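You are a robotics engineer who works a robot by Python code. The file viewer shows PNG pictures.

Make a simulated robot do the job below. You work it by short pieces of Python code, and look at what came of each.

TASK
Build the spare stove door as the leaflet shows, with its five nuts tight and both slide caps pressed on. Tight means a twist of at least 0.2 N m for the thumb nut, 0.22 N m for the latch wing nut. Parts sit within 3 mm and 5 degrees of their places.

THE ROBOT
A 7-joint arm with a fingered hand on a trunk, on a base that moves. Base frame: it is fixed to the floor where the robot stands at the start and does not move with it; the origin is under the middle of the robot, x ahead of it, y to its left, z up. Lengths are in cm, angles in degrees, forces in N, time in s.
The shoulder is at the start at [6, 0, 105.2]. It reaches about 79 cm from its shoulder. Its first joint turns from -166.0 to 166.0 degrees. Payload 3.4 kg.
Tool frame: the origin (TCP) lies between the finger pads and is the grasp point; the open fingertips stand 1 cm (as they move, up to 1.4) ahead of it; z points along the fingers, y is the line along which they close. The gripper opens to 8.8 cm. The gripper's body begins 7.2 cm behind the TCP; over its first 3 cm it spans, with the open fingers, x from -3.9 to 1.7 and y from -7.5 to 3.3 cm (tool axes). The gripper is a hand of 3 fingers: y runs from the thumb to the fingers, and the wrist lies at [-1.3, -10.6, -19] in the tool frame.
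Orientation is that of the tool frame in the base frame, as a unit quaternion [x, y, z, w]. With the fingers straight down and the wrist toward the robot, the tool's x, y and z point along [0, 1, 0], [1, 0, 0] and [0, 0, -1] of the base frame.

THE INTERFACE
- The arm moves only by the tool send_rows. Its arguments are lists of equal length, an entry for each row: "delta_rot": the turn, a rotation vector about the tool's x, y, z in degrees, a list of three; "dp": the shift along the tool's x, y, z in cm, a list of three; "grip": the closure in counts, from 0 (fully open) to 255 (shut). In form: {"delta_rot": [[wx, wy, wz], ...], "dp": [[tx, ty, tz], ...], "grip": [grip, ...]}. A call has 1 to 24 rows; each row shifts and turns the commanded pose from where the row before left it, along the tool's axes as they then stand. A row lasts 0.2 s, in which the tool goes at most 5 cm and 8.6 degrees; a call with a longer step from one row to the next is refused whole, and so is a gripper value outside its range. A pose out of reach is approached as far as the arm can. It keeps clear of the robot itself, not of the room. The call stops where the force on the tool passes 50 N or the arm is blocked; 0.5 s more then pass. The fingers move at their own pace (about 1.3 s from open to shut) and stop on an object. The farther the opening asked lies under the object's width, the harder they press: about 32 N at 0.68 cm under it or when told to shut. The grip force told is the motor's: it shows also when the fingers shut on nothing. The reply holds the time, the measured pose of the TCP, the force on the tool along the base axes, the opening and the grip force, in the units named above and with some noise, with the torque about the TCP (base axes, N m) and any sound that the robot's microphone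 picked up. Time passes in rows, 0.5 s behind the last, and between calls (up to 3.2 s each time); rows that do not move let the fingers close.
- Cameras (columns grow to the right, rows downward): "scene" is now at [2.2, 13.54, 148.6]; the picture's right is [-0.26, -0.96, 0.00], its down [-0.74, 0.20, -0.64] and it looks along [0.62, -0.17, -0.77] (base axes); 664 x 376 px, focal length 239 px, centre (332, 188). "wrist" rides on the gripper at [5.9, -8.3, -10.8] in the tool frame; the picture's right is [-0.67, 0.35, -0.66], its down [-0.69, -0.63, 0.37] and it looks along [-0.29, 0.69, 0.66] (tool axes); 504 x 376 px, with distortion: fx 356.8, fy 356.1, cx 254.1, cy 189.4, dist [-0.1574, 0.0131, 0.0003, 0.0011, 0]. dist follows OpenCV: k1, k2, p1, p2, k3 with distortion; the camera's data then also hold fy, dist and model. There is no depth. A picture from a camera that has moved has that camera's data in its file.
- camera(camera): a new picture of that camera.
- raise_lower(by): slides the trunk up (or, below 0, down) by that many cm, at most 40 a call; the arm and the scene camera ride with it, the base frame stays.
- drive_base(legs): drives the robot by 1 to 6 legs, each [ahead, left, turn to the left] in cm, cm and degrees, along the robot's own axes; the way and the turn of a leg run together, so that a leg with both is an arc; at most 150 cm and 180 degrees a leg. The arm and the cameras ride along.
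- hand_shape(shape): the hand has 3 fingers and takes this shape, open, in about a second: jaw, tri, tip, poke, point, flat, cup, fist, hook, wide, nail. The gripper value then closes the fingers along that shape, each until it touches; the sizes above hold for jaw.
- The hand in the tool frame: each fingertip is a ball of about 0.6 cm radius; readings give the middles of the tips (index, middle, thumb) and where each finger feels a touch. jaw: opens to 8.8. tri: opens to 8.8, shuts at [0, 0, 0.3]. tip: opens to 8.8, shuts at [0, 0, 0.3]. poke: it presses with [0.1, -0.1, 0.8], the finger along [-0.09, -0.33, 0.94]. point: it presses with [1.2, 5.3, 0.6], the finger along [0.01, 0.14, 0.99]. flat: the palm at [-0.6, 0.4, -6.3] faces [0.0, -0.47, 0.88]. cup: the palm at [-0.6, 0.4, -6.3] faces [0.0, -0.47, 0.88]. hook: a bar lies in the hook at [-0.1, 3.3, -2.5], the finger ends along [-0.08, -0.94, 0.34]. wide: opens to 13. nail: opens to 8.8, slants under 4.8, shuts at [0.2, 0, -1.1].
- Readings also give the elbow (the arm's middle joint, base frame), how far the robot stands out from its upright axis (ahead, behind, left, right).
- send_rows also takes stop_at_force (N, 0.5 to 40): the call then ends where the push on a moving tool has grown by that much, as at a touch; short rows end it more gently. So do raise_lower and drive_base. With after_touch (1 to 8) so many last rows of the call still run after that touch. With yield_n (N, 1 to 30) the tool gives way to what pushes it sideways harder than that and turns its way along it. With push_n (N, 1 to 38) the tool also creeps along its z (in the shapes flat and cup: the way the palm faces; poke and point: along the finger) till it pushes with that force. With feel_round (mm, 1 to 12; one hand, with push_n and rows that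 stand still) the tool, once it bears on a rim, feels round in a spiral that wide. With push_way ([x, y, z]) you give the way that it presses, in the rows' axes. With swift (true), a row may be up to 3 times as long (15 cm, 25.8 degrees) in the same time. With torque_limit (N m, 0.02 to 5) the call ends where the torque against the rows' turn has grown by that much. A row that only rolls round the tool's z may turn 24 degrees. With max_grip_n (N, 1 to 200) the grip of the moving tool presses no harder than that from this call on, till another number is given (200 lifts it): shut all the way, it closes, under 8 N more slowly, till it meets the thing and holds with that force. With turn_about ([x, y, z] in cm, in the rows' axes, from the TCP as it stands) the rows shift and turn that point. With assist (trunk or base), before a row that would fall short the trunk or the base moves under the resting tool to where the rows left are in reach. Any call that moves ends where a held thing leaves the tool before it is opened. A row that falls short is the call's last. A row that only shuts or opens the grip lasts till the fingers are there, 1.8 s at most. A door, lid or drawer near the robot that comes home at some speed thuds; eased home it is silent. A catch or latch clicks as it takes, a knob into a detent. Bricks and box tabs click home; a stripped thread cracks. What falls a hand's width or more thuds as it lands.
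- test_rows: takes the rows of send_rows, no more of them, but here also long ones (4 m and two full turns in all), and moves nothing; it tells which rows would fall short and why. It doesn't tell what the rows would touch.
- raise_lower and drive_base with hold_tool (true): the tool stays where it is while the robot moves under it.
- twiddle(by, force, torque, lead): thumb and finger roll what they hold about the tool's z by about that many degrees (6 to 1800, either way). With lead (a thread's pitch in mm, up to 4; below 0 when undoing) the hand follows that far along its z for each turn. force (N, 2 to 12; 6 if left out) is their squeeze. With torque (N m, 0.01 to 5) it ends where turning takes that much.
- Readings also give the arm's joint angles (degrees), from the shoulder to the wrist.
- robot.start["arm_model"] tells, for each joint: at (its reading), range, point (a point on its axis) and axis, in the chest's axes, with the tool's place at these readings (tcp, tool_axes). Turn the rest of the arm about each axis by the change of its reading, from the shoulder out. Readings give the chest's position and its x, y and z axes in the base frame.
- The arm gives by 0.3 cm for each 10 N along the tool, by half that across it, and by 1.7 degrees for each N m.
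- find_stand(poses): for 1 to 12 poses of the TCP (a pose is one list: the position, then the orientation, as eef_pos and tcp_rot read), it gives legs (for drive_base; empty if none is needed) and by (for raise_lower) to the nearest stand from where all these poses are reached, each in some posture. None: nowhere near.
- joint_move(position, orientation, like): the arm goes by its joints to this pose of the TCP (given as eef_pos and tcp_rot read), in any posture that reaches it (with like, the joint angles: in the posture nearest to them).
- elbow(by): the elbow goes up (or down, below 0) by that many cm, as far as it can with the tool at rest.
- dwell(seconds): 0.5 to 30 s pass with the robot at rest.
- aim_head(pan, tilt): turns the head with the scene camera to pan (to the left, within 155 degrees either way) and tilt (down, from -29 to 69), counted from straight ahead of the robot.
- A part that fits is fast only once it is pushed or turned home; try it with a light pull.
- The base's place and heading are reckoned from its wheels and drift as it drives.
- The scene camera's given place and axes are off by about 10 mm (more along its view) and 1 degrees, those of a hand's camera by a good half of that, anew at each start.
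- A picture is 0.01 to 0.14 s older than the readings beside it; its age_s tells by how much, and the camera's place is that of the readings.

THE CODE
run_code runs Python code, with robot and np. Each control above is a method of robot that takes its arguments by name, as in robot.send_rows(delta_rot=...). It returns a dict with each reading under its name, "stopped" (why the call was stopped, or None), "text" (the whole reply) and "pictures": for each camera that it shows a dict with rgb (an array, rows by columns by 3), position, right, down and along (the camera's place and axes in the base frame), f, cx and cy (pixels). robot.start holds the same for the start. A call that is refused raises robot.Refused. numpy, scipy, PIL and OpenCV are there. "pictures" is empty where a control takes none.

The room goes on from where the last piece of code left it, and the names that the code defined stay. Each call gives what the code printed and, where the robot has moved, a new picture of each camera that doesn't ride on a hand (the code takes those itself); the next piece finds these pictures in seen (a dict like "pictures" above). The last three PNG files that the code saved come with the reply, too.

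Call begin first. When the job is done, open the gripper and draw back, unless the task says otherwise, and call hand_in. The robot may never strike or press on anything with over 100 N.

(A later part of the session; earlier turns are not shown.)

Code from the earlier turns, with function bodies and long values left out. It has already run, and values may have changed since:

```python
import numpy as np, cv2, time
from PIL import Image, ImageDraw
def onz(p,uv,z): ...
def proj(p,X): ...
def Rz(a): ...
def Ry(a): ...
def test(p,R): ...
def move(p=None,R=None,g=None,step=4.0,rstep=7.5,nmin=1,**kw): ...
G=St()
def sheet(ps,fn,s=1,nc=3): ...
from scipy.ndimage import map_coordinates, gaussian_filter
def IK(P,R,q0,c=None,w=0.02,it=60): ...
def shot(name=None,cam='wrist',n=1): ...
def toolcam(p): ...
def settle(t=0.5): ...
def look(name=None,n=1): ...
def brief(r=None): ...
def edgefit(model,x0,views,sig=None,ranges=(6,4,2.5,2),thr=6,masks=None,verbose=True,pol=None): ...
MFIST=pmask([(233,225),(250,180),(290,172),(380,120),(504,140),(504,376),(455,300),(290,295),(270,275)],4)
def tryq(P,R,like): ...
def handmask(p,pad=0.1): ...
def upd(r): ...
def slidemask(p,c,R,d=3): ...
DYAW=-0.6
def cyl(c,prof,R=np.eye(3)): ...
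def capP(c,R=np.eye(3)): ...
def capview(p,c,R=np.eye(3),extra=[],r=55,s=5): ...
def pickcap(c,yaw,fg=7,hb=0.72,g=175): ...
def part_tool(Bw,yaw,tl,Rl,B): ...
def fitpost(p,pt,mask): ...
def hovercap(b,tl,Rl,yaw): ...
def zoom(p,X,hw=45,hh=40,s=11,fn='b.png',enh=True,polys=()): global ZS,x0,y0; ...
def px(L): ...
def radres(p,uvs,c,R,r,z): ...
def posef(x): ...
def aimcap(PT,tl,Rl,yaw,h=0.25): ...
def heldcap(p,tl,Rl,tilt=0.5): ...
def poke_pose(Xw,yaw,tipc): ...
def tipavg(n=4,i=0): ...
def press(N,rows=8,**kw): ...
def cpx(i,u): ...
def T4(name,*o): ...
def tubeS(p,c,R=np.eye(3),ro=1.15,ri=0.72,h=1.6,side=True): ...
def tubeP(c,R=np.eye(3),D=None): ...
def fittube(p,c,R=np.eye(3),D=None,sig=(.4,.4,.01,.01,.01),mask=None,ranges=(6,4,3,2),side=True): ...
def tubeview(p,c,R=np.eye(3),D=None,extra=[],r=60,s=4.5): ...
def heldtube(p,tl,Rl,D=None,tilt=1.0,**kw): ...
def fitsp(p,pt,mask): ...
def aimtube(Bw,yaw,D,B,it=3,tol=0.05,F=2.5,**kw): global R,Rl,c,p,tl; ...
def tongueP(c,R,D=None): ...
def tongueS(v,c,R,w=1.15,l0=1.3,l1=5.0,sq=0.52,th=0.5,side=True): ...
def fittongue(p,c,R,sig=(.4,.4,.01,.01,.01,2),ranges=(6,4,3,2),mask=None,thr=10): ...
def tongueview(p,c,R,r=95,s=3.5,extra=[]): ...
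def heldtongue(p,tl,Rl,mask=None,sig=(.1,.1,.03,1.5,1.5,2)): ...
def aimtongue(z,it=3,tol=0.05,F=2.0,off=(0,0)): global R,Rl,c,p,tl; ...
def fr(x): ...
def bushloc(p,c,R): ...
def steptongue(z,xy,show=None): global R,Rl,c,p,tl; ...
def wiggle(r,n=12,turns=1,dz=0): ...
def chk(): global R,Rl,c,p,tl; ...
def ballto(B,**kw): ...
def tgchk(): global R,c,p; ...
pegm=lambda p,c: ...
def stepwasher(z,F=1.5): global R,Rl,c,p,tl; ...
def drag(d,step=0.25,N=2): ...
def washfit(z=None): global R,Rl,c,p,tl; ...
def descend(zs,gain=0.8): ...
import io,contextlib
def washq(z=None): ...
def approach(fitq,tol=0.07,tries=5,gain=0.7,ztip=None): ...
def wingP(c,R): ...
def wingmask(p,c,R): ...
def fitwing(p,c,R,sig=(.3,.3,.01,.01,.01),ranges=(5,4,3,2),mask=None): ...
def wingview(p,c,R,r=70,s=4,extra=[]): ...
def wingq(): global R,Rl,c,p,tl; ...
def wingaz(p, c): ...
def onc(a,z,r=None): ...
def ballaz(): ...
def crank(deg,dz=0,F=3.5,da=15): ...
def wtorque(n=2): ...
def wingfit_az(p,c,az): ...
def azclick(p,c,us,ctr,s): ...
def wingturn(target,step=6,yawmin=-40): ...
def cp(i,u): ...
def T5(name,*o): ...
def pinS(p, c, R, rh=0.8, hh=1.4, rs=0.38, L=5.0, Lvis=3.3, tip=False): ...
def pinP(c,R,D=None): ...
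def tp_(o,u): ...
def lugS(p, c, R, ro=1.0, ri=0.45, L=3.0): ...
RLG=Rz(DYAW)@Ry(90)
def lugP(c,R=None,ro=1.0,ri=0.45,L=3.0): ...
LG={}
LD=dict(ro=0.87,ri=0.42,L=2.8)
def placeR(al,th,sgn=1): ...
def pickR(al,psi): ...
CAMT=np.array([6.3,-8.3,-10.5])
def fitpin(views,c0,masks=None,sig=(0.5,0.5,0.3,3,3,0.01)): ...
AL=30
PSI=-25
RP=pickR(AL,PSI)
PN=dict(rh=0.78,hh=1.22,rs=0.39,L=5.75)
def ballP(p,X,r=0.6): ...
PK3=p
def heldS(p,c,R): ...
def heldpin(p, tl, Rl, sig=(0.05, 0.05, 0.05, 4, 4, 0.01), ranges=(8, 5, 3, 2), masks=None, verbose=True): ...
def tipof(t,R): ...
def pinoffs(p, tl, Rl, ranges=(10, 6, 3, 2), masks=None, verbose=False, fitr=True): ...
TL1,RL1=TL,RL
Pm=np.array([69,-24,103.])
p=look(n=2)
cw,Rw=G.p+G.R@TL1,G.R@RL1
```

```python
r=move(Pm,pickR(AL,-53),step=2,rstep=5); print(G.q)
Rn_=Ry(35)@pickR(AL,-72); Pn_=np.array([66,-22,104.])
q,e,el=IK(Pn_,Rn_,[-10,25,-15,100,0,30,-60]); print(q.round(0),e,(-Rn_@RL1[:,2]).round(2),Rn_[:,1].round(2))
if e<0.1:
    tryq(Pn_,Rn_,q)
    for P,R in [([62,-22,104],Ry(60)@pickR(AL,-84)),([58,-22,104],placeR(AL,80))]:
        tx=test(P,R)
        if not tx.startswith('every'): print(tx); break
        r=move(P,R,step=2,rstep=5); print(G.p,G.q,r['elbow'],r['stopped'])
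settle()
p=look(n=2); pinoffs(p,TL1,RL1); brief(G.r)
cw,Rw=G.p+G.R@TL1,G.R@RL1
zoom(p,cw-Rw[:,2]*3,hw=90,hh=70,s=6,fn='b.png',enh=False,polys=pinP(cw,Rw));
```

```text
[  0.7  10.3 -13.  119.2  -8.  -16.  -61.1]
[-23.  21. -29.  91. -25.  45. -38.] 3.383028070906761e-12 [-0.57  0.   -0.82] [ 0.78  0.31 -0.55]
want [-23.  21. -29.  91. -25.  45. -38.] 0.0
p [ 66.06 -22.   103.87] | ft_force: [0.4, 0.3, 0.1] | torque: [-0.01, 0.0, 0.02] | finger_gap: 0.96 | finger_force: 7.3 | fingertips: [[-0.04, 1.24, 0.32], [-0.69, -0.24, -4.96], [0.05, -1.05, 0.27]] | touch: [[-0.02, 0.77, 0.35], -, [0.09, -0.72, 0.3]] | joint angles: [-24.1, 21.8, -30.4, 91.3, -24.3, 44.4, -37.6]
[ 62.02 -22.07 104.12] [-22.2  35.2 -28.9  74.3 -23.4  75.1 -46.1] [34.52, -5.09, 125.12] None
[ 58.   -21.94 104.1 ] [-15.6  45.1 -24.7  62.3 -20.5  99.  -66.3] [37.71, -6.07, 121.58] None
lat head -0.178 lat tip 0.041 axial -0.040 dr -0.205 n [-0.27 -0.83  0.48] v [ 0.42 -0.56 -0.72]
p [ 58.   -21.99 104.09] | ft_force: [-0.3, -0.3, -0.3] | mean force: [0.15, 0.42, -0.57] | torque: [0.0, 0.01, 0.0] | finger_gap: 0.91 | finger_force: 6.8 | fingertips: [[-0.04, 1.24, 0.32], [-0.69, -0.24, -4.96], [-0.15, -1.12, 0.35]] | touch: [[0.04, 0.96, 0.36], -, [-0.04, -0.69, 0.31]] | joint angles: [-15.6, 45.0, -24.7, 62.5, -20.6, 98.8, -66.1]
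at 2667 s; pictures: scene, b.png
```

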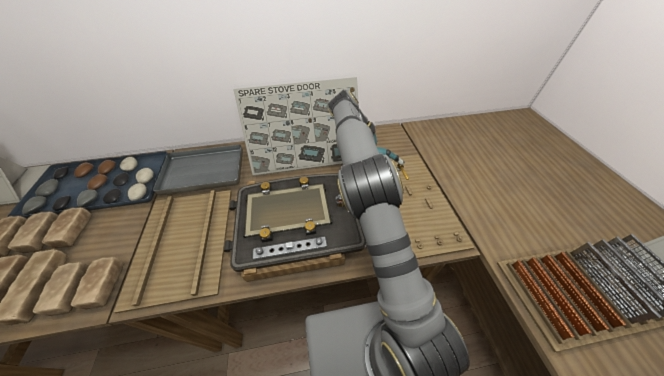

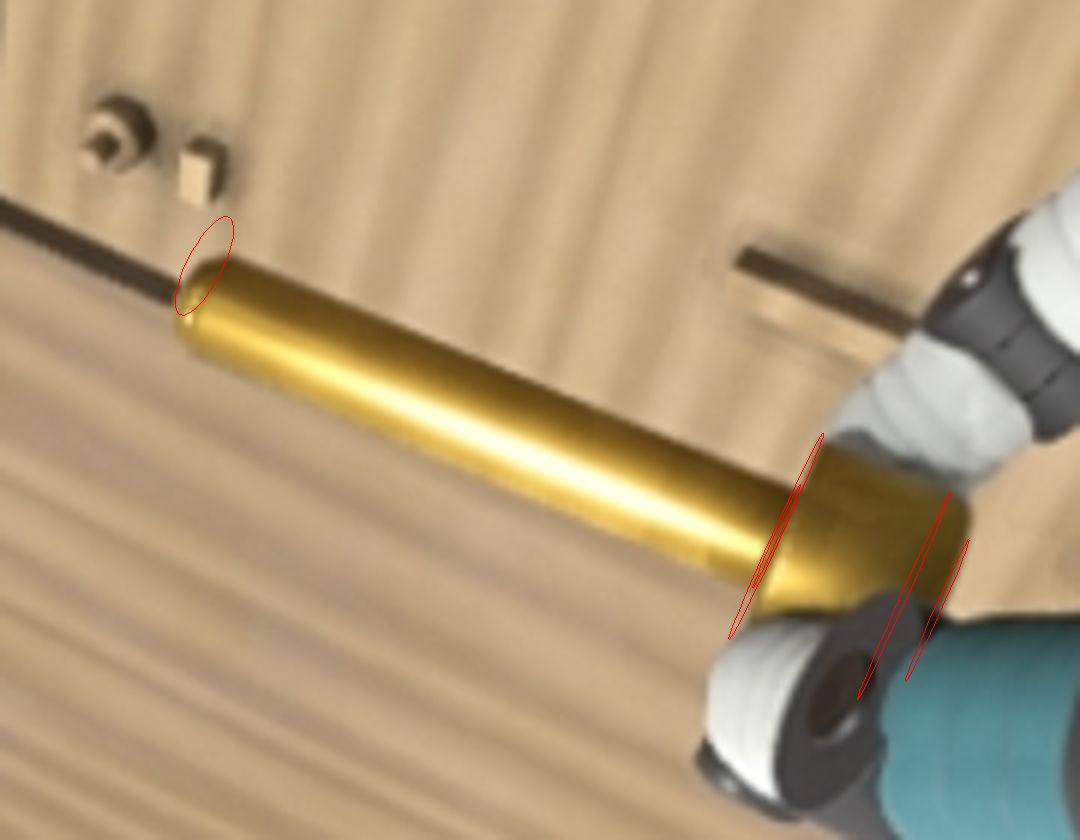

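```python
from scipy.ndimage import grey_opening
def chroma(p,k=7):
    A=np.asarray(p['rgb'],float); v=np.clip((A[...,2]+6)/(A[...,0]+6),0,0.75)
    if k>1: v=grey_opening(v,footprint=cv2.getStructuringElement(cv2.MORPH_ELLIPSE,(k,k))>0)
    q=dict(p); q['rgb']=np.repeat((v/0.75*255)[...,None],3,2).astype(np.uint8); 
    for kk in list(q):
        if kk.startswith('_'): q.pop(kk)
    return q
print(p.keys())
pc=chroma(p)
x,(TL,RL),n_,v_=pinoffs(pc,TL1,RL1)
cw,Rw=G.p+G.R@TL,G.R@RL
a=zoom(pc,cw-Rw[:,2]*3,hw=90,hh=60,s=4,fn=None,enh=False,polys=pinP(cw,Rw)); b=zoom(p,cw-Rw[:,2]*3,hw=90,hh=60,s=4,fn=None,enh=False,polys=pinP(cw,Rw))
sheet([a,b],'b.png',nc=2)
upd(robot.aim_head(pan=-30,tilt=42))
ps=[robot.camera(camera='scene')['pictures']['scene'] for _ in range(3)]
s_=dict(ps[0]); s_['rgb']=np.mean([q['rgb'] for q in ps],0).astype(np.uint8)
zoom(s_,cw-Rw[:,2]*3,hw=30,hh=24,s=16,fn='a.png',enh=False,polys=pinP(cw,Rw)); print(np.linalg.norm(cw-s_['position']))
```

```text
dict_keys(['position', 'right', 'down', 'along', 'f', 'cx', 'cy', 'fy', 'dist', 'model', 'age_s', 'rgb', 'tcp', 'Rt', 'q', 'rd', 'raw'])
lat head 0.008 lat tip 0.229 axial 0.016 dr -0.032 n [-0.27 -0.83  0.48] v [ 0.42 -0.56 -0.72]
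68.28527529459018
at 2668 s; pictures: scene, b.png, a.png
```

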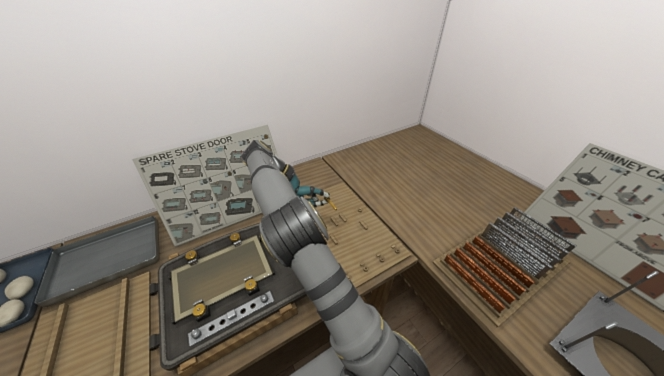

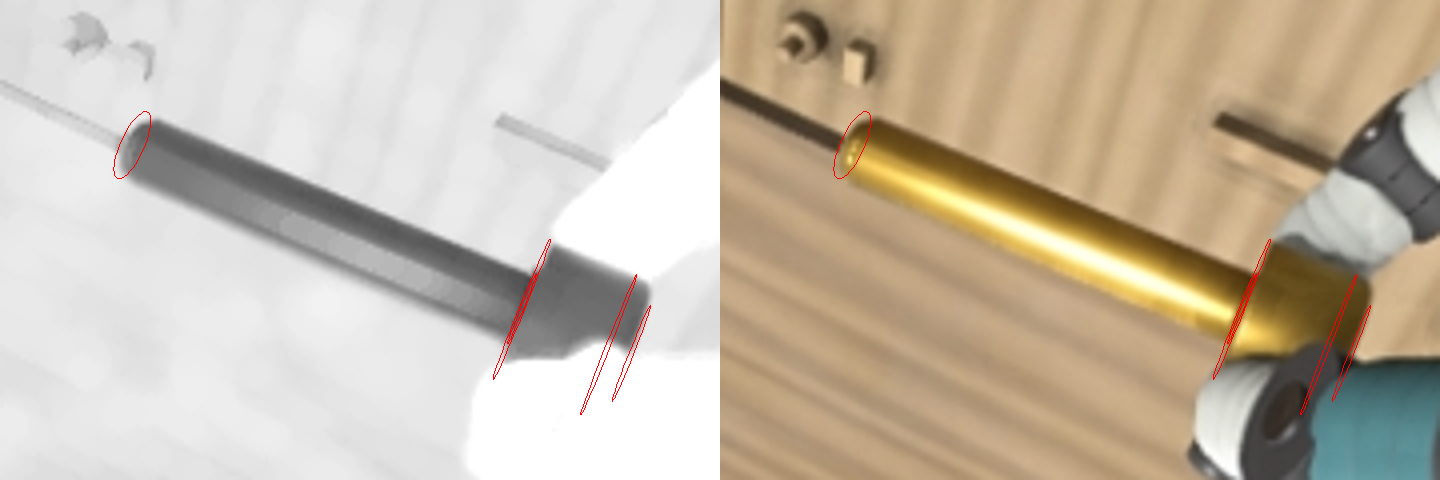

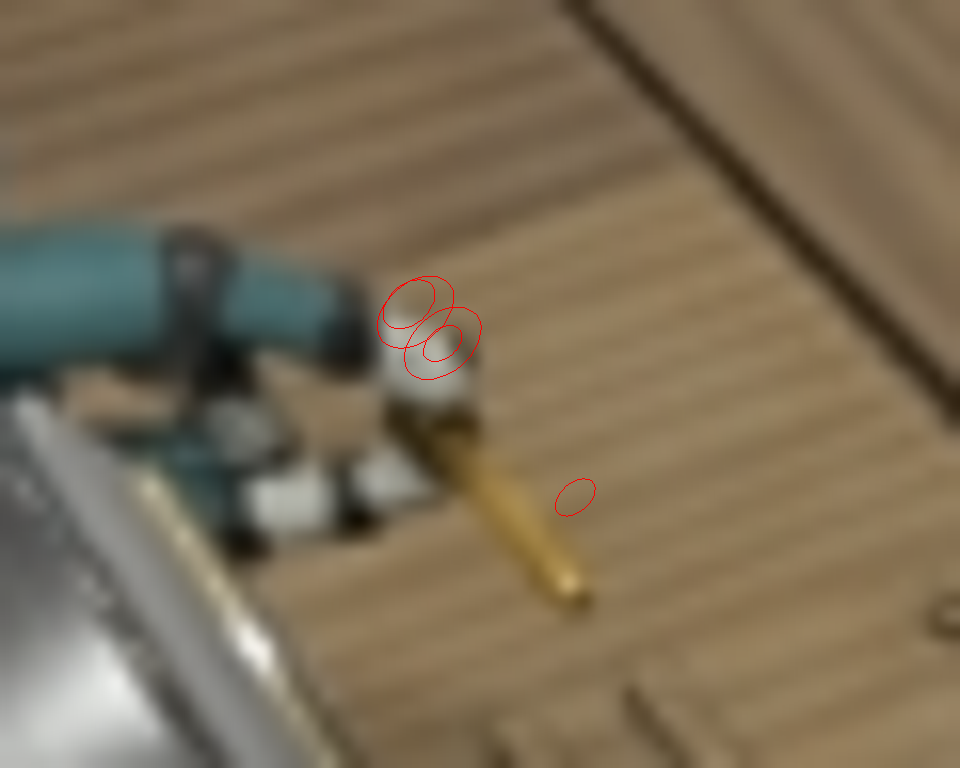

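```python
def edge1d(img,p,X0,d,rng=0.35,sign=1,n=57):
    s=np.linspace(-rng,rng,n); uv=proj(p,X0+s[:,None]*d)
    v=map_coordinates(img,[uv[:,1],uv[:,0]],order=1); g=np.gradient(gaussian_filter(v,1.5))*sign
    i=int(np.argmax(g[3:-3]))+3; lo,hi=max(i-7,0),min(i+8,n); w=np.clip(g[lo:hi]-0.4*g[i],0,None)
    return (s[lo:hi]*w).sum()/w.sum(),g[i]
def pinlen(p,t,R):
    img=chroma(p)['rgb'][...,0].astype(float); cw,Rw=G.p+G.R@t,G.R@R
    cw=np.array(p['tcp'])+np.array(p['Rt'])@t; Rw=np.array(p['Rt'])@R
    a=Rw[:,2]; v=p['position']-cw; v-=a*(v@a); v/=np.linalg.norm(v); n=np.cross(a,v)
    top=[edge1d(img,p,cw+n*s,a)[0] for s in np.linspace(-0.45,-0.1,5)]
    tip=[edge1d(img,p,cw-a*PN['L']+v*0.3+n*s,-a)[0] for s in np.linspace(-0.15,0.15,5)]
    return np.median(top),np.median(tip),np.std(top),np.std(tip)
pp_=p
Gp,GR=G.p.copy(),G.R.copy()
print('ref',np.round(pinlen(PK3,TL1,RL1),3)); print('now',np.round(pinlen(pp_,TL,RL),3))
upd(robot.aim_head(pan=0,tilt=55))
r=move([56,-14,104],placeR(AL,80),step=2)
r=upd(robot.drive_base(legs=[[3,31,0]])); brief(r); print(r['robot x, y, heading'],r['chest position'])
settle(); p=look(n=2); x,(TL,RL),n_,v_=pinoffs(chroma(p),TL1,RL1); print('now',np.round(pinlen(p,TL,RL),3))
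Image.fromarray(p['rgb']).resize((1008,752),Image.LANCZOS).save('a.png')
```

```text
ref [-0.01 -0.04  0.06  0.01]
now [-0.01 -0.04  0.    0.03]
(chest moved) [ 2.72 29.56  0.11]
p [ 58.62  15.82 104.07] | ft_force: [-0.2, -0.8, 0.0] | torque: [0.0, 0.0, 0.02] | finger_gap: 0.91 | finger_force: 7.1 | fingertips: [[-0.04, 1.24, 0.32], [-0.69, -0.24, -4.96], [-0.06, -1.11, 0.26]] | touch: [[0.09, 0.91, 0.4], -, [0.01, -0.72, 0.3]] | joint angles: [-24.4, 41.7, -22.1, 67.6, -19.0, 102.8, -57.0]
[14.28, 19.1, 0.7] [14.34, 19.21, 105.61]
lat head -0.024 lat tip 0.074 axial 0.036 dr -0.033 n [-0.27 -0.83  0.48] v [ 0.42 -0.56 -0.72]
now [-0.05 -0.03  0.    0.01]
at 2675 s; pictures: scene, a.png
```

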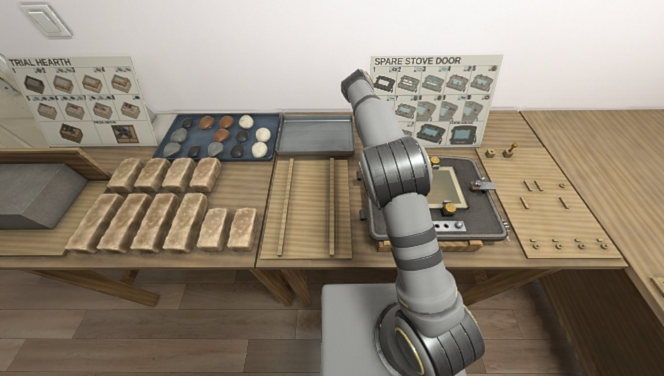

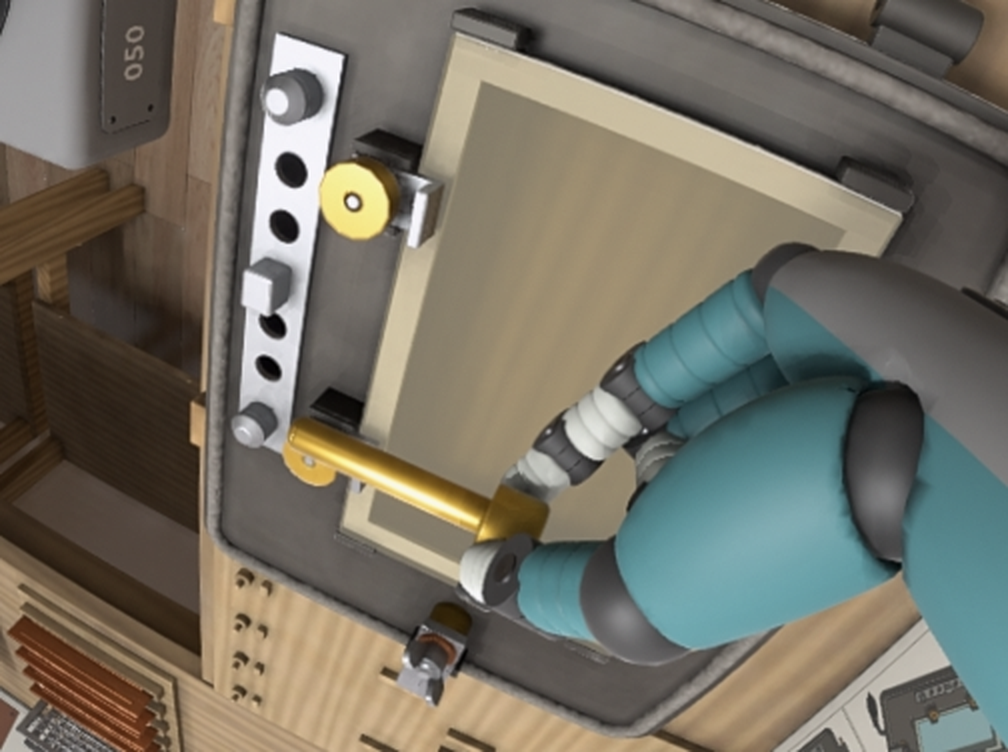

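```python
RQ=placeR(AL,75)
def tipmove(X,R=None,**kw):
    R=RQ if R is None else R
    return move(np.array(X)-R@tipof(TL,RL),R,**kw)
def heldmask(p):
    m=handmask(p) if False else None
    return m
LN_=LG['n'].copy()
NV2=[]
move([58,30,102],RQ,step=3)
for d,th in [((3.0,3,6),75),((1.0,-1,4),60),((4.0,5,1.5),85),((2.0,2.5,1.0),75)]:
    R=placeR(AL,th); P=LN_+d-R@tipof(TL,RL); tx=test(P,R)
    if not tx.startswith('every'): print(tx); continue
    r=move(P,R,step=1.5,rstep=4,stop_at_force=5); settle(); NV2.append(look(n=2)); print(G.p,G.q,r['stopped'])
sheet(NV2,'a.png',nc=2,s=1.5)
```

```text
[59.71 30.48 96.63] [-30.   61.2 -13.9  43.8  -8.1 111.  -43.4] None
[57.63 26.61 94.87] [-24.2  44.8 -11.1  70.3  -2.6  93.2 -50.6] None
would fall short: row 1 (row 1: joint 6 at its end (1 is at the shoulder); short by 1.2 cm and 4.0 degrees; no clear posture reaches the last pose from here; it does with the base 10.0 cm ahead and 0.0 to the left; it does with the tool turned by [26.0, -15.0, -1.0] degrees about the base axes; with assist the robot looks for a place from which the rows are in reach)
fingertips at the last pose, as now bent (base frame): [[60.4, 32.6, 90.9], [63.7, 36.6, 92.7], [60.4, 32.4, 93.2]]
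[58.79 30.14 91.8 ] [-30.6  61.5 -12.9  52.2  -7.6 102.6 -40.6] None
at 2688 s; pictures: scene, a.png
```

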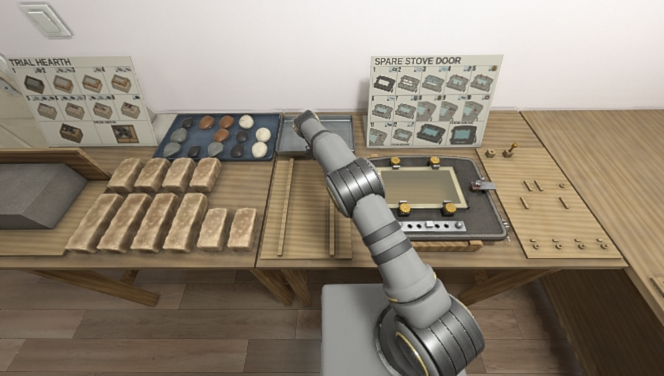

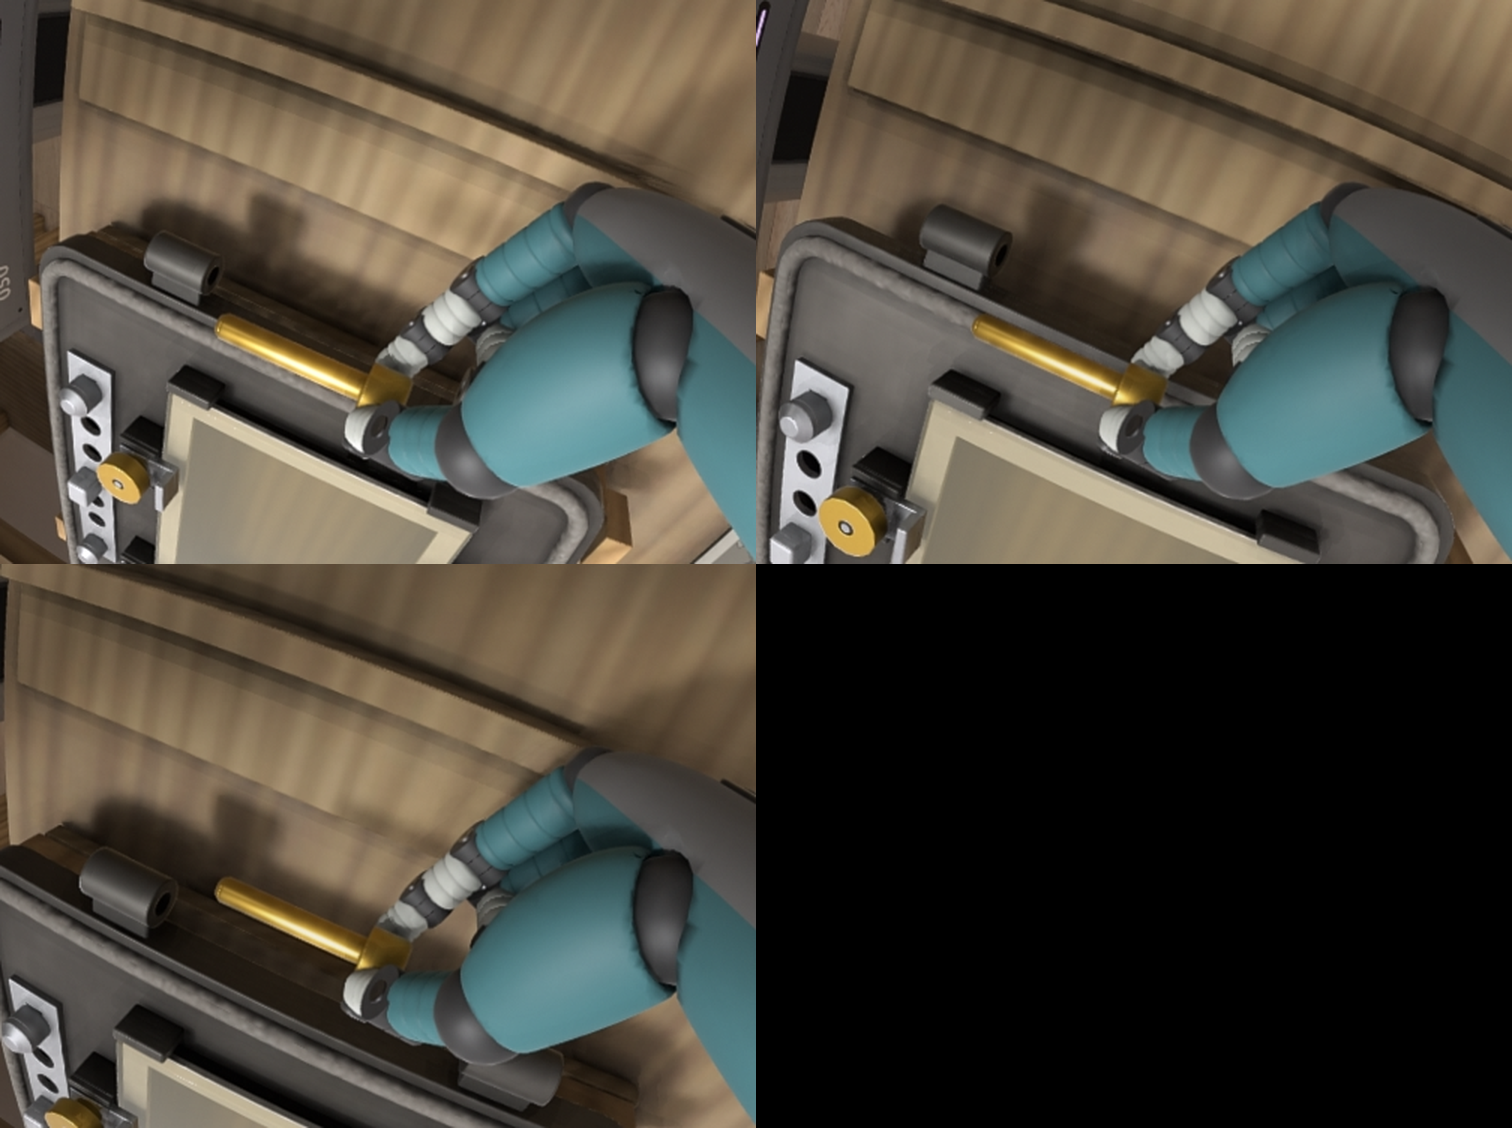

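```python
def pinmask(p,t=None,R=None):
    t=TL if t is None else t; R=RL if R is None else R
    cw=np.array(p['tcp'])+np.array(p['Rt'])@t; Rw=np.array(p['Rt'])@R
    m=np.zeros((376,504),np.uint8)
    P=np.concatenate(cyl(cw,[(0.55,0),(0.55,-PN['L']-0.12)],Rw)); cv2.fillConvexPoly(m,cv2.convexHull(proj(p,P).astype(np.int32)),1)
    cv2.fillPoly(m,[np.array([[225,300],[240,235],[310,165],[385,115],[504,150],[504,376],[300,376]])],1)
    return m>0
print(MFIST.dtype,MFIST.shape,MFIST[230,400],MFIST[20,20])
def fitlug(views,c0,sig=(1,1,0.3),masks=None,ranges=(10,6,4,2.5,2),R=None,verbose=True):
    R=RLG if R is None else R
    m=lambda x,k: lugS(views[k],c0+x[:3],R,0.86,0.39,2.81)
    x=edgefit(m,np.zeros(3),views,sig=sig,ranges=ranges,thr=8,masks=masks or [pinmask(p) for p in views],verbose=verbose)
    return c0+x
for p in NV2: print(fitlug([p],LN_,sig=(1,1,0.001),verbose=False))
LN2=fitlug(NV2,LN_); print(LN2)
sheet([zoom(p,LN2-[1.0,0,0],s=6,fn=None,polys=lugP(LN2,**LD)) for p in NV2],'b.png')
```

```text
bool (376, 504) True False
[50.99 27.16 90.65]
[50.98 27.23 90.65]
[51.02 27.29 90.65]
fit [-0.27, -0.12, 0.1] n 201 med 0.38 inl 169
[51.04 27.25 90.75]
at 2688 s; pictures: b.png
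```

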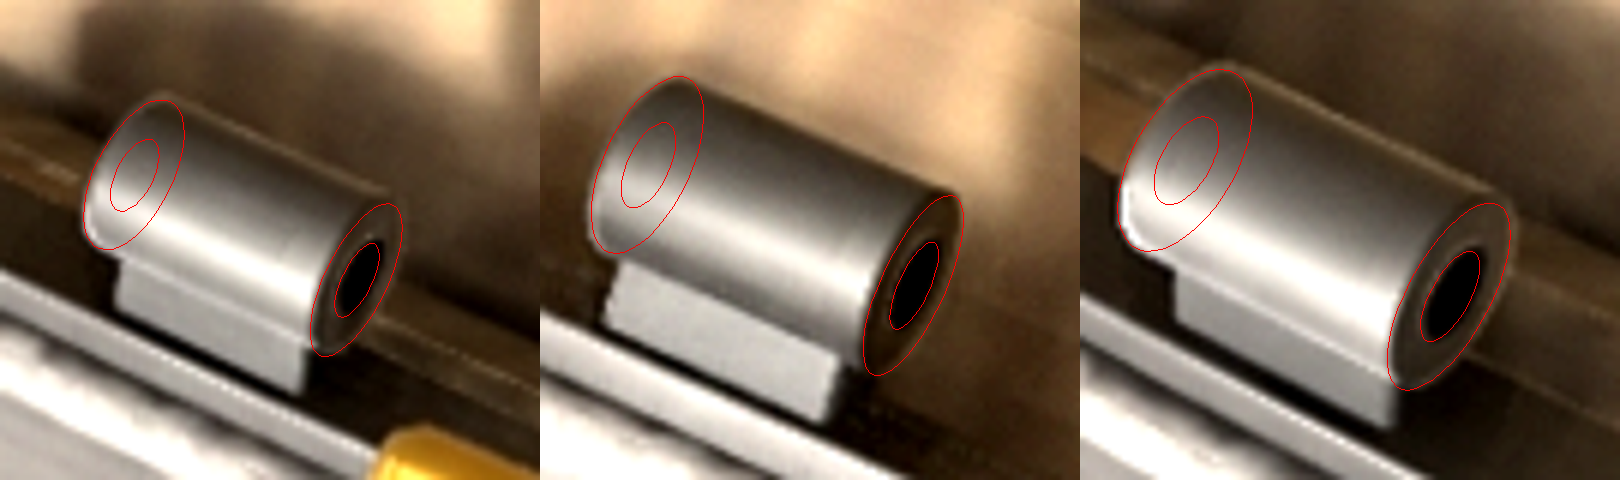

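```python
LC=np.array([51.03,27.27,90.70]); AXL=Rz(DYAW)@np.array([1.,0,0]); LY=Rz(DYAW)@np.array([0,1.,0])
REFLEN=pinlen(PK3,TL1,RL1)
def pinpose(p,verbose=True):
    with contextlib.redirect_stdout(io.StringIO()): x,(t,R),n,v=pinoffs(chroma(p),TL1,RL1)
    ln=pinlen(p,t,R); dl=(ln[0]+ln[1])-(REFLEN[0]+REFLEN[1])
    lat=x[1]-x[0]; dv=lat*v[1]/n[1]   # twitch = tilt along the pinch line
    h=t-0.68*R[:,2]; tp=tipof(t,R)+v*dv; z=(h-tp)/np.linalg.norm(h-tp); xx=np.cross(n,z); xx/=np.linalg.norm(xx)
    R2=np.c_[xx,np.cross(z,xx),z]; t2=h+0.68*z
    if verbose: print('lat head %.2f tip %.2f ax %.2f | dv tilt %.2f, by length %.2f'%(x[0],x[1],x[2],dv,dl/0.33))
    return t2,R2,n,v
def aimpin(fn='b.png',n=2):
    global TL,RL,LV_,PA
    p=look(n=n); PA=p
    TL,RL,nn,vv=pinpose(p)
    LV_=fitlug([p],LC,sig=(0.3,0.5,0.001),ranges=(6,4,2.5,2),verbose=False)
    tp=G.p+G.R@tipof(TL,RL); e=tp-LV_; ed=np.array([e@AXL,e@LY,e[2]]); d=G.R@RL[:,2]
    print('lug',LV_,'tip-hole',ed.round(2),'n %.2f v %.2f'%(e@(G.R@nn),e@(G.R@vv)),'yaw %.1f pitch(tip up) %.1f'%(np.degrees(np.arcsin(d@LY)),-np.degrees(np.arcsin(d[2]))),'tcp',G.p,'F',G.r.get('mean force'))
    if fn:
        cw,Rw=G.p+G.R@TL,G.R@RL
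        a=zoom(p,LV_+[0.8,0,0],hw=60,hh=45,s=6,fn=None,polys=lugP(LV_,**LD)[:2]+pinP(cw,Rw)); b=zoom(p,LV_+[0.8,0,0],hw=60,hh=45,s=6,fn=None)
        sheet([a,b],fn,nc=2)
    return ed
tipmove(LC+AXL*1.3+[0,0.6,0.4],step=0.8,stop_at_force=3); settle()
ed=aimpin(None)
r=move(G.p+AXL*(1.0-ed[0])-LY*ed[1]-[0,0,ed[2]],RQ,step=0.3,stop_at_force=3); settle()
ed=aimpin()
```

```text
lat head -0.19 tip 0.22 ax 0.03 | dv tilt 0.28, by length -0.25
lug [51.07 27.26 90.7 ] tip-hole [1.07 0.75 0.72] n -0.09 v 1.03 yaw 1.3 pitch(tip up) 5.6 tcp [57.38 28.14 91.14] F [0.33, 0.09, -0.67]
lat head -0.09 tip -0.05 ax -0.06 | dv tilt 0.02, by length 0.02
lug [51.07 27.23 90.7 ] tip-hole [ 1.01  0.01 -0.38] n -0.26 v -0.28 yaw -0.1 pitch(tip up) 0.1 tcp [57.44 27.33 90.47] F [0.07, -0.05, -0.29]
at 2693 s; pictures: scene, b.png
```

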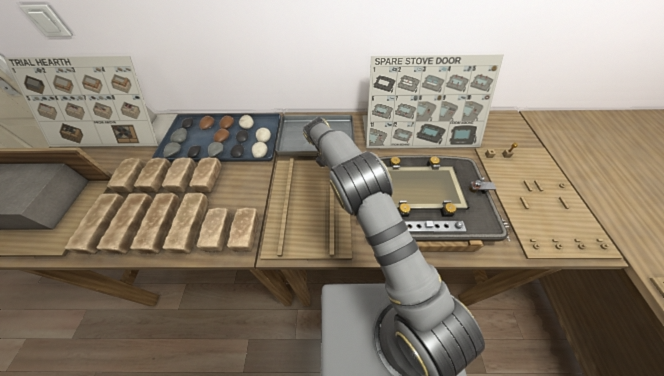

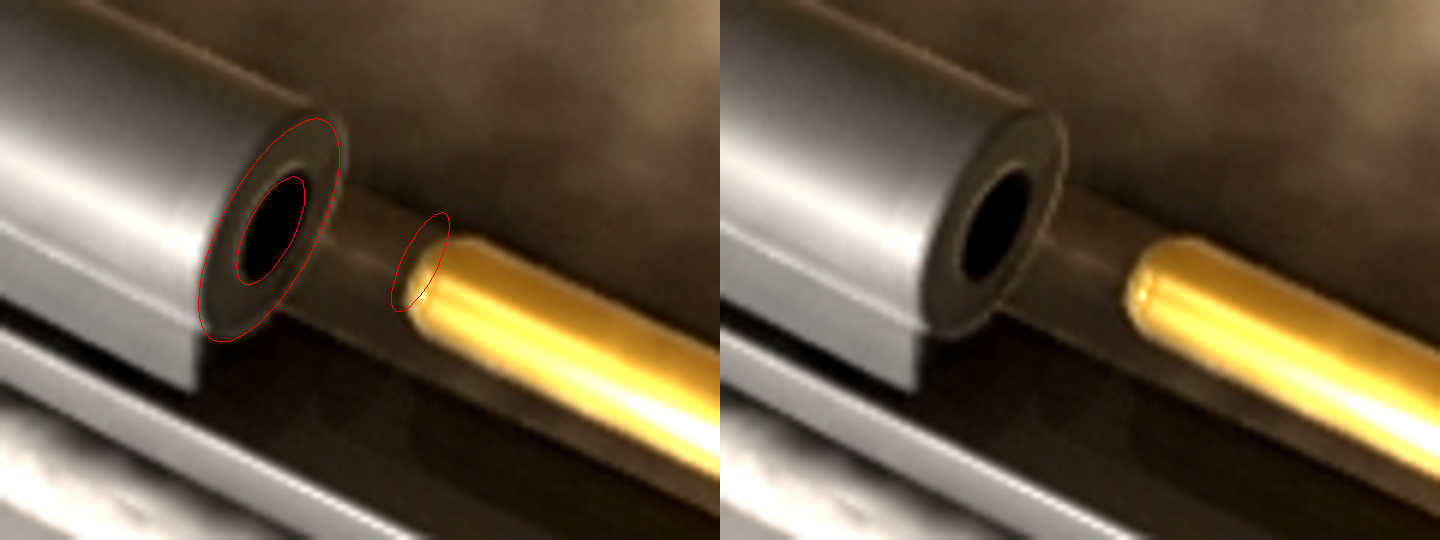

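```python
def redim(p,hi=None):
    A=np.asarray(p['rgb'],float); v=np.clip(A[...,0]-0.0*A[...,2],30,hi or 150)
    q=dict(p); q['rgb']=np.repeat(((v-30)/((hi or 150)-30)*255)[...,None],3,2).astype(np.uint8); return q
def shaft(p,t,R,s0=1.6,s1=5.3,show=False):
    # half-level edges of the shaft along its length; returns lateral offsets at pinch and tip, and the tip's axial offset
    A=np.asarray(p['rgb'],float); img=A[...,0]-0.5*np.minimum(A[...,2],90)
    cw=np.array(p['tcp'])+np.array(p['Rt'])@t; Rw=np.array(p['Rt'])@R; a=Rw[:,2]
    v=p['position']-cw; v-=a*(v@a); v/=np.linalg.norm(v); n=np.cross(a,v)
    ss=np.linspace(s0,s1,16); u=np.linspace(-1.0,1.0,201); rows=[]
    def cross(pr,i0,step):
        i=i0
        while 0<i<len(pr)-1 and pr[i]>thr: i+=step
        j=i-step; hi=pr[np.clip(j-step*7,0,len(pr)-1)]; lo=pr[np.clip(i+step*8,0,len(pr)-1)]; h=(hi+lo)/2
        i=int(np.clip(j-step*7,0,len(pr)-1))
        while 0<i<len(pr)-1 and pr[i]>h: i+=step
        j=i-step; return j+step*(pr[j]-h)/max(pr[j]-pr[i],1e-6)
    for s in ss:
        uv=proj(p,cw-a*s+u[:,None]*n); pr=map_coordinates(img,[uv[:,1],uv[:,0]],order=1)
        i0=int(np.argmax(gaussian_filter(pr,12))); thr=75
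        e1,e2=cross(pr,i0,-1),cross(pr,i0,1); rows.append((s,(e1+e2)/200-1,(e2-e1)/200))
    rows=np.array(rows); ok=np.abs(rows[:,2]-np.median(rows[:,2]))<0.03
    k=np.polyfit(rows[ok,0],rows[ok,1],1); lat0,lat1=np.polyval(k,[0.68,PN['L']])
    w=np.linspace(-1,1,201); uv=proj(p,cw+n*lat1+v*0.25-a*(PN['L']+w[:,None])); pr=map_coordinates(img,[uv[:,1],uv[:,0]],order=1)
    ax=cross(pr,20,1)/100-1
    if show: print(rows.round(3))
    return lat0,lat1,ax,np.median(rows[:,2]),ok.sum()
def holec(p,c,z=None):
    A=np.asarray(p['rgb'],float).mean(2); g=np.linspace(-0.62,0.62,63); Y,Z=np.meshgrid(g,g); c=np.array(c,float)
    for it in range(4):
        P=c+Y.reshape(-1,1)*LY+Z.reshape(-1,1)*np.array([0,0,1.]); uv=proj(p,P); v=map_coordinates(A,[uv[:,1],uv[:,0]],order=1)
        rr=np.hypot(Y,Z).ravel(); ring=np.median(v[(rr>0.5)&(rr<0.62)]); lo=np.percentile(v,5)
        w=np.clip((ring*0.8-v)/(ring*0.8-lo),0,1)*(rr<0.6); m=(uv*w[:,None]).sum(0)/w.sum(); c=onz(p,m,c[2])
    return np.array(c),np.sqrt(w.sum()*0.02**2/np.pi)
for p in NV2+[PA]: print(holec(p,LC))
print(np.round(shaft(PA,TL1,RL1),3), np.round(shaft(NV2[2],TL1,RL1),3))
```

```text
(array([51.06, 27.27, 90.7 ]), np.float64(0.3886825069417671))
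(array([51.03, 27.25, 90.7 ]), np.float64(0.3780571464159873))
(array([51.06, 27.24, 90.7 ]), np.float64(0.40196654508174606))
(array([51.1 , 27.27, 90.7 ]), np.float64(0.38988792189344523))
[-0.    0.02 -0.03  0.39 12.  ] [-0.04  0.07  0.    0.38 11.  ]
at 2693 s; pictures: none, as the robot has not moved
```

```python
LC=np.array([51.07,27.26,90.70])
def pinpose(p,verbose=True,kv=1.0):
    l0,l1,ax,r_,no=shaft(p,TL1,RL1)
    a=RL1[:,2]; pp=TL1-0.68*a; v=CAMT-pp; v-=a*(v@a); v/=np.linalg.norm(v); n=np.cross(a,v)
    dv=kv*(l1-l0)*v[1]/n[1]; h=pp+n*l0; tp=tipof(TL1,RL1)+n*l1+v*dv; z=(h-tp)/np.linalg.norm(h-tp); xx=np.cross(n,z); xx/=np.linalg.norm(xx)
    if verbose: print('lat head %.2f tip %.2f ax %.2f r %.2f n %d | dv %.2f'%(l0,l1,ax,r_,no,dv))
    return h+0.68*z,np.c_[xx,np.cross(z,xx),z],n,v
def aimpin(fn='b.png',n=2,hole=True):
    global TL,RL,LV_,PA
    p=look(n=n); PA=p
    TL,RL,nn,vv=pinpose(p)
    LV_=holec(p,LC)[0] if hole else LC.copy()
    tp=G.p+G.R@tipof(TL,RL); e=tp-LV_; ed=np.array([e@AXL,e@LY,e[2]]); d=G.R@RL[:,2]
    print('lug',LV_,'tip-hole',ed.round(2),'n %.2f v %.2f'%(e@(G.R@nn),e@(G.R@vv)),'yaw %.1f pitch(tip up) %.1f'%(np.degrees(np.arcsin(d@LY)),-np.degrees(np.arcsin(d[2]))),'tcp',G.p,'F',G.r.get('mean force'))
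    if fn:
        cw,Rw=G.p+G.R@TL,G.R@RL
        a=zoom(p,LV_+[0.8,0,0],hw=60,hh=45,s=6,fn=None,polys=lugP(LV_,**LD)[:2]+pinP(cw,Rw)); b=zoom(p,LV_+[0.8,0,0],hw=60,hh=45,s=6,fn=None)
        sheet([a,b],fn,nc=2)
    return ed
ed=aimpin(None)
for tgt_ in (0.7,0.45):
    r=move(G.p+AXL*(tgt_-ed[0])-LY*ed[1]-[0,0,ed[2]],RQ,step=0.2,stop_at_force=3); settle()
    ed=aimpin()
```

```text
lat head -0.01 tip 0.08 ax -0.04 r 0.36 n 12 | dv 0.06
lug [51.11 27.28 90.7 ] tip-hole [ 1.04 -0.11 -0.27] n -0.10 v -0.28 yaw 0.1 pitch(tip up) 0.8 tcp [57.44 27.33 90.47] F [-0.43, 0.35, -0.35]
lat head 0.04 tip 0.14 ax -0.07 r 0.38 n 10 | dv 0.06
lug [51.04 27.32 90.7 ] tip-hole [ 0.66  0.03 -0.03] n -0.04 v -0.01 yaw 0.1 pitch(tip up) 1.0 tcp [57.   27.55 90.65] F [-0.05, -0.45, -0.2]
lat head 0.02 tip 0.11 ax -0.04 r 0.38 n 10 | dv 0.05
lug [51.06 27.3  90.7 ] tip-hole [ 0.51 -0.03  0.09] n 0.08 v 0.04 yaw 0.5 pitch(tip up) 0.8 tcp [56.87 27.5  90.8 ] F [0.24, 0.51, -0.5]
at 2697 s; pictures: scene, b.png
```

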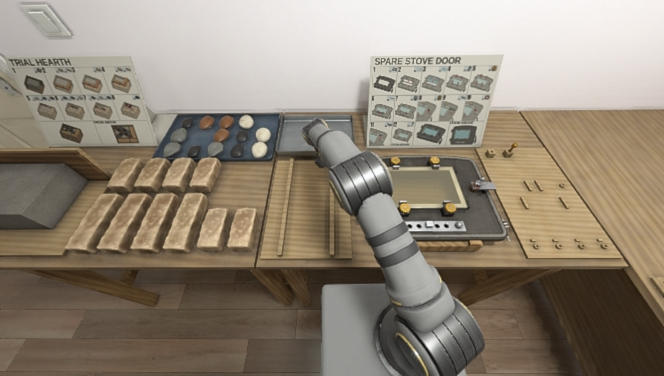

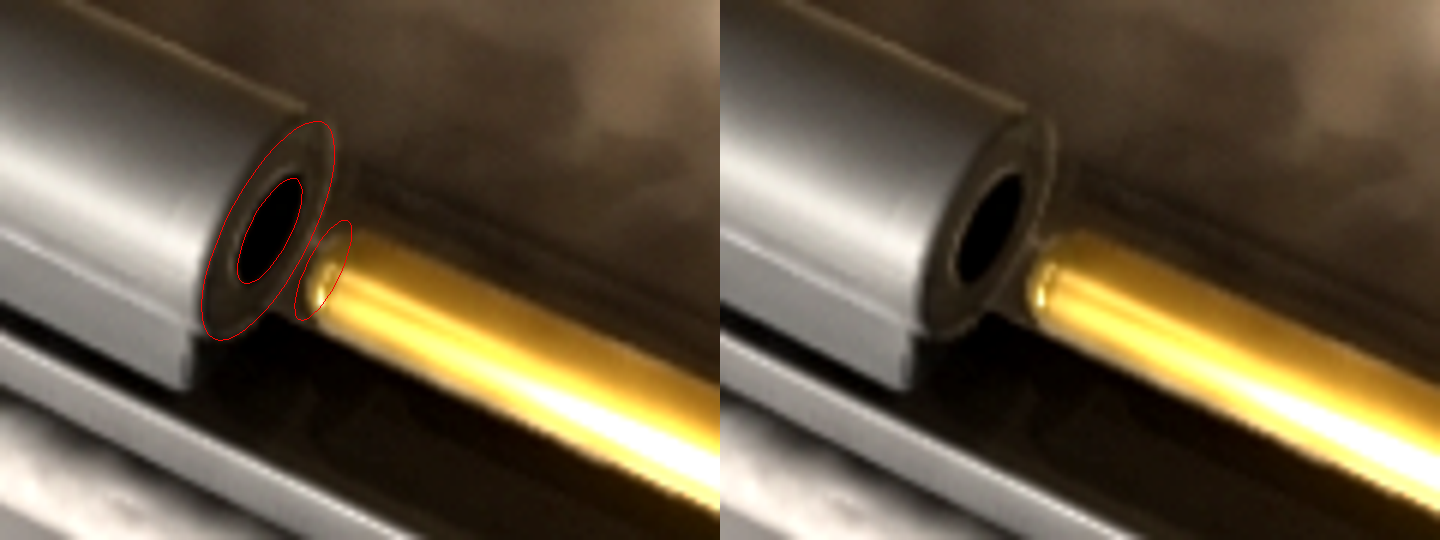

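```python
def shift(d,step=0.1,F=None,**kw):
    d=np.array(d,float); n=max(1,int(np.ceil(np.linalg.norm(d)/step))); dl=(G.R.T@d/n).tolist()
    if F: kw['stop_at_force']=F
    return upd(robot.send_rows(delta_rot=[[0,0,0]]*n,dp=[dl]*n,grip=[G.g]*n,**kw))
LC=np.array([51.06,27.29,90.70])
ims=[]
def snap():
    ims.append(zoom(PA,LC+[0.8,0,0],hw=55,hh=40,s=6,fn=None))
r=shift(-AXL*0.33-[0,0,0.07]+LY*0.02,F=2); settle(); ed=aimpin(None,hole=False); snap()
if abs(ed[1])<0.1 and abs(ed[2])<0.1:
    for i in range(2):
        r=shift(-AXL*0.25,F=2); settle(); print(r['stopped']); ed=aimpin(None,hole=False); snap()
sheet(ims,'b.png',nc=2)
```

```text
lat head 0.04 tip 0.12 ax -0.21 r 0.36 n 10 | dv 0.05
lug [51.06 27.29 90.7 ] tip-hole [ 0.14 -0.01 -0.07] n -0.04 v -0.06 yaw 0.5 pitch(tip up) 0.7 tcp [56.49 27.53 90.63] F [0.13, -0.11, -0.39]
None
lat head -0.02 tip 0.14 ax -0.33 r 0.35 n 10 | dv 0.11
lug [51.06 27.29 90.7 ] tip-hole [-0.04 -0.   -0.02] n -0.01 v -0.01 yaw 0.7 pitch(tip up) 1.7 tcp [56.31 27.51 90.64] F [1.73, -0.06, -0.49]
stopped in row 3: the force on the tool changed by as much as was asked; the commanded pose now lies on the row's line, as far along as the tool got
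lat head -0.10 tip 0.17 ax -0.39 r 0.37 n 10 | dv 0.18
lug [51.06 27.29 90.7 ] tip-hole [-0.1   0.08  0.03] n -0.04 v 0.08 yaw 1.1 pitch(tip up) 3.3 tcp [56.25 27.57 90.61] F [0.91, 0.16, -0.21]
at 2704 s; pictures: scene, b.png
```

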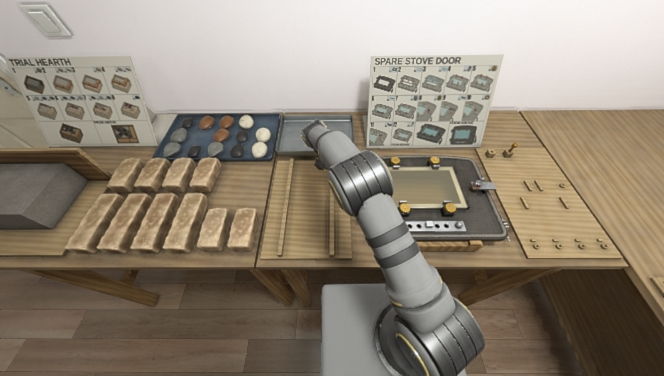

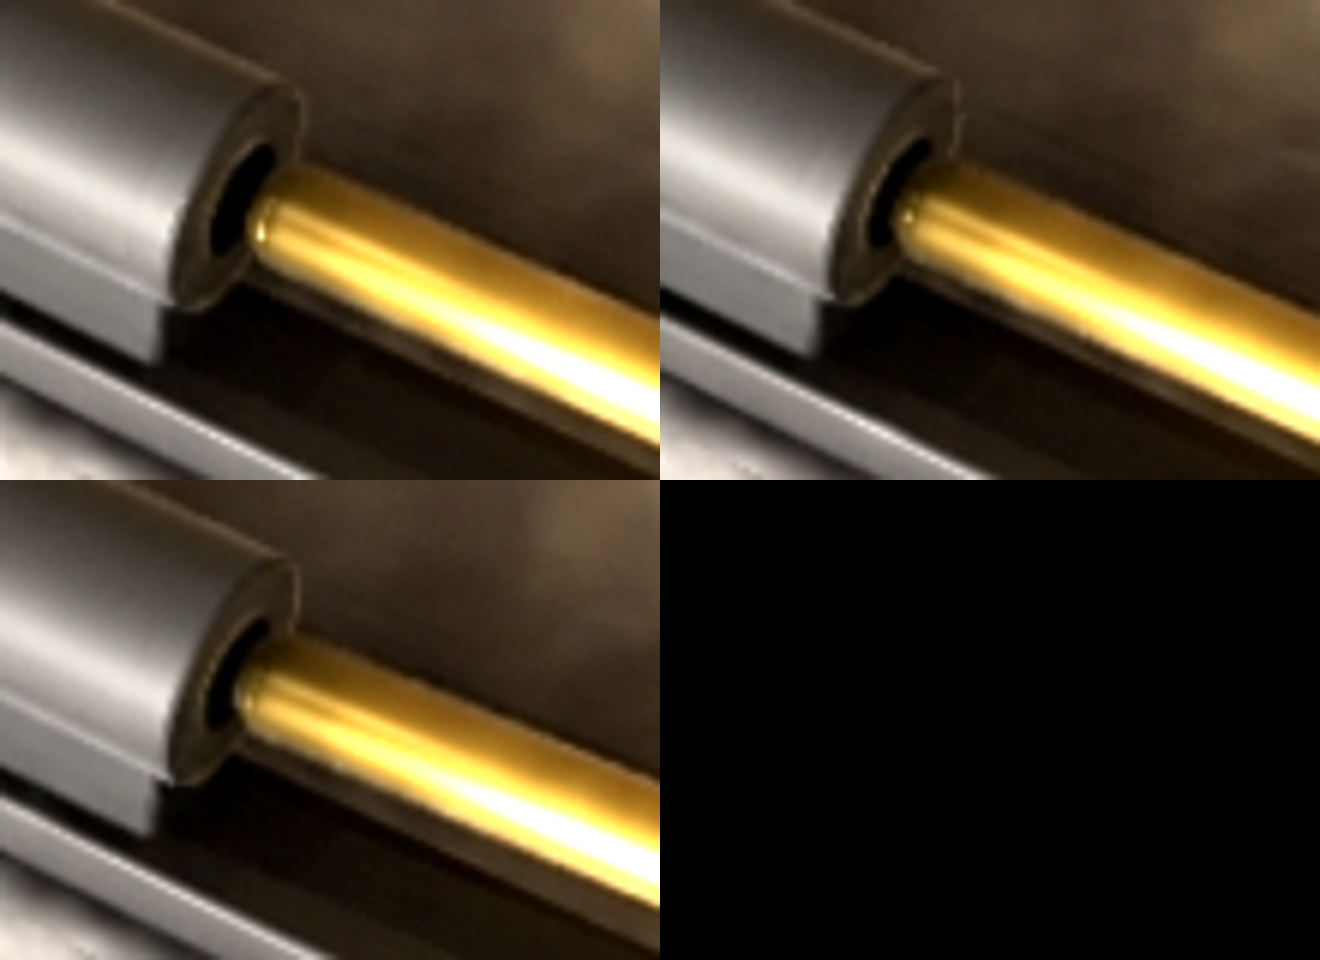

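```python
p=look(n=6); PB=p
cw,Rw=G.p+G.R@TL,G.R@RL
def zg(p,X,hw=28,hh=24,s=14,gam=0.55,polys=()):
    q=dict(p); q['rgb']=(255*(np.asarray(p['rgb'],float)/255)**gam).astype(np.uint8)
    return zoom(q,X,hw=hw,hh=hh,s=s,fn=None,enh=False,polys=polys)
tipP=cyl(cw,[(0.27,-PN['L']),(0.39,-PN['L']+0.12)],Rw)
sheet([zg(p,LC),zg(p,LC,polys=cyl(LC,[(0.92,0),(0.44,0)],RLG)+tipP)],'b.png',nc=2)
brief(G.r)
```

```text
p [56.26 27.57 90.61] | ft_force: [0.3, 0.5, -0.1] | mean force: [1.4, -0.04, 0.09] | torque: [-0.04, -0.02, 0.03] | finger_gap: 1.01 | finger_force: 7.0 | fingertips: [[0.04, 0.96, 0.29], [-0.69, -0.24, -4.96], [-0.02, -0.82, 0.25]] | touch: [[-0.08, 0.97, 0.36], -, [-0.01, -0.58, 0.19]] | joint angles: [-31.5, 53.7, -13.4, 69.3, -9.1, 93.5, -40.0]
at 2704 s; pictures: scene, b.png
```

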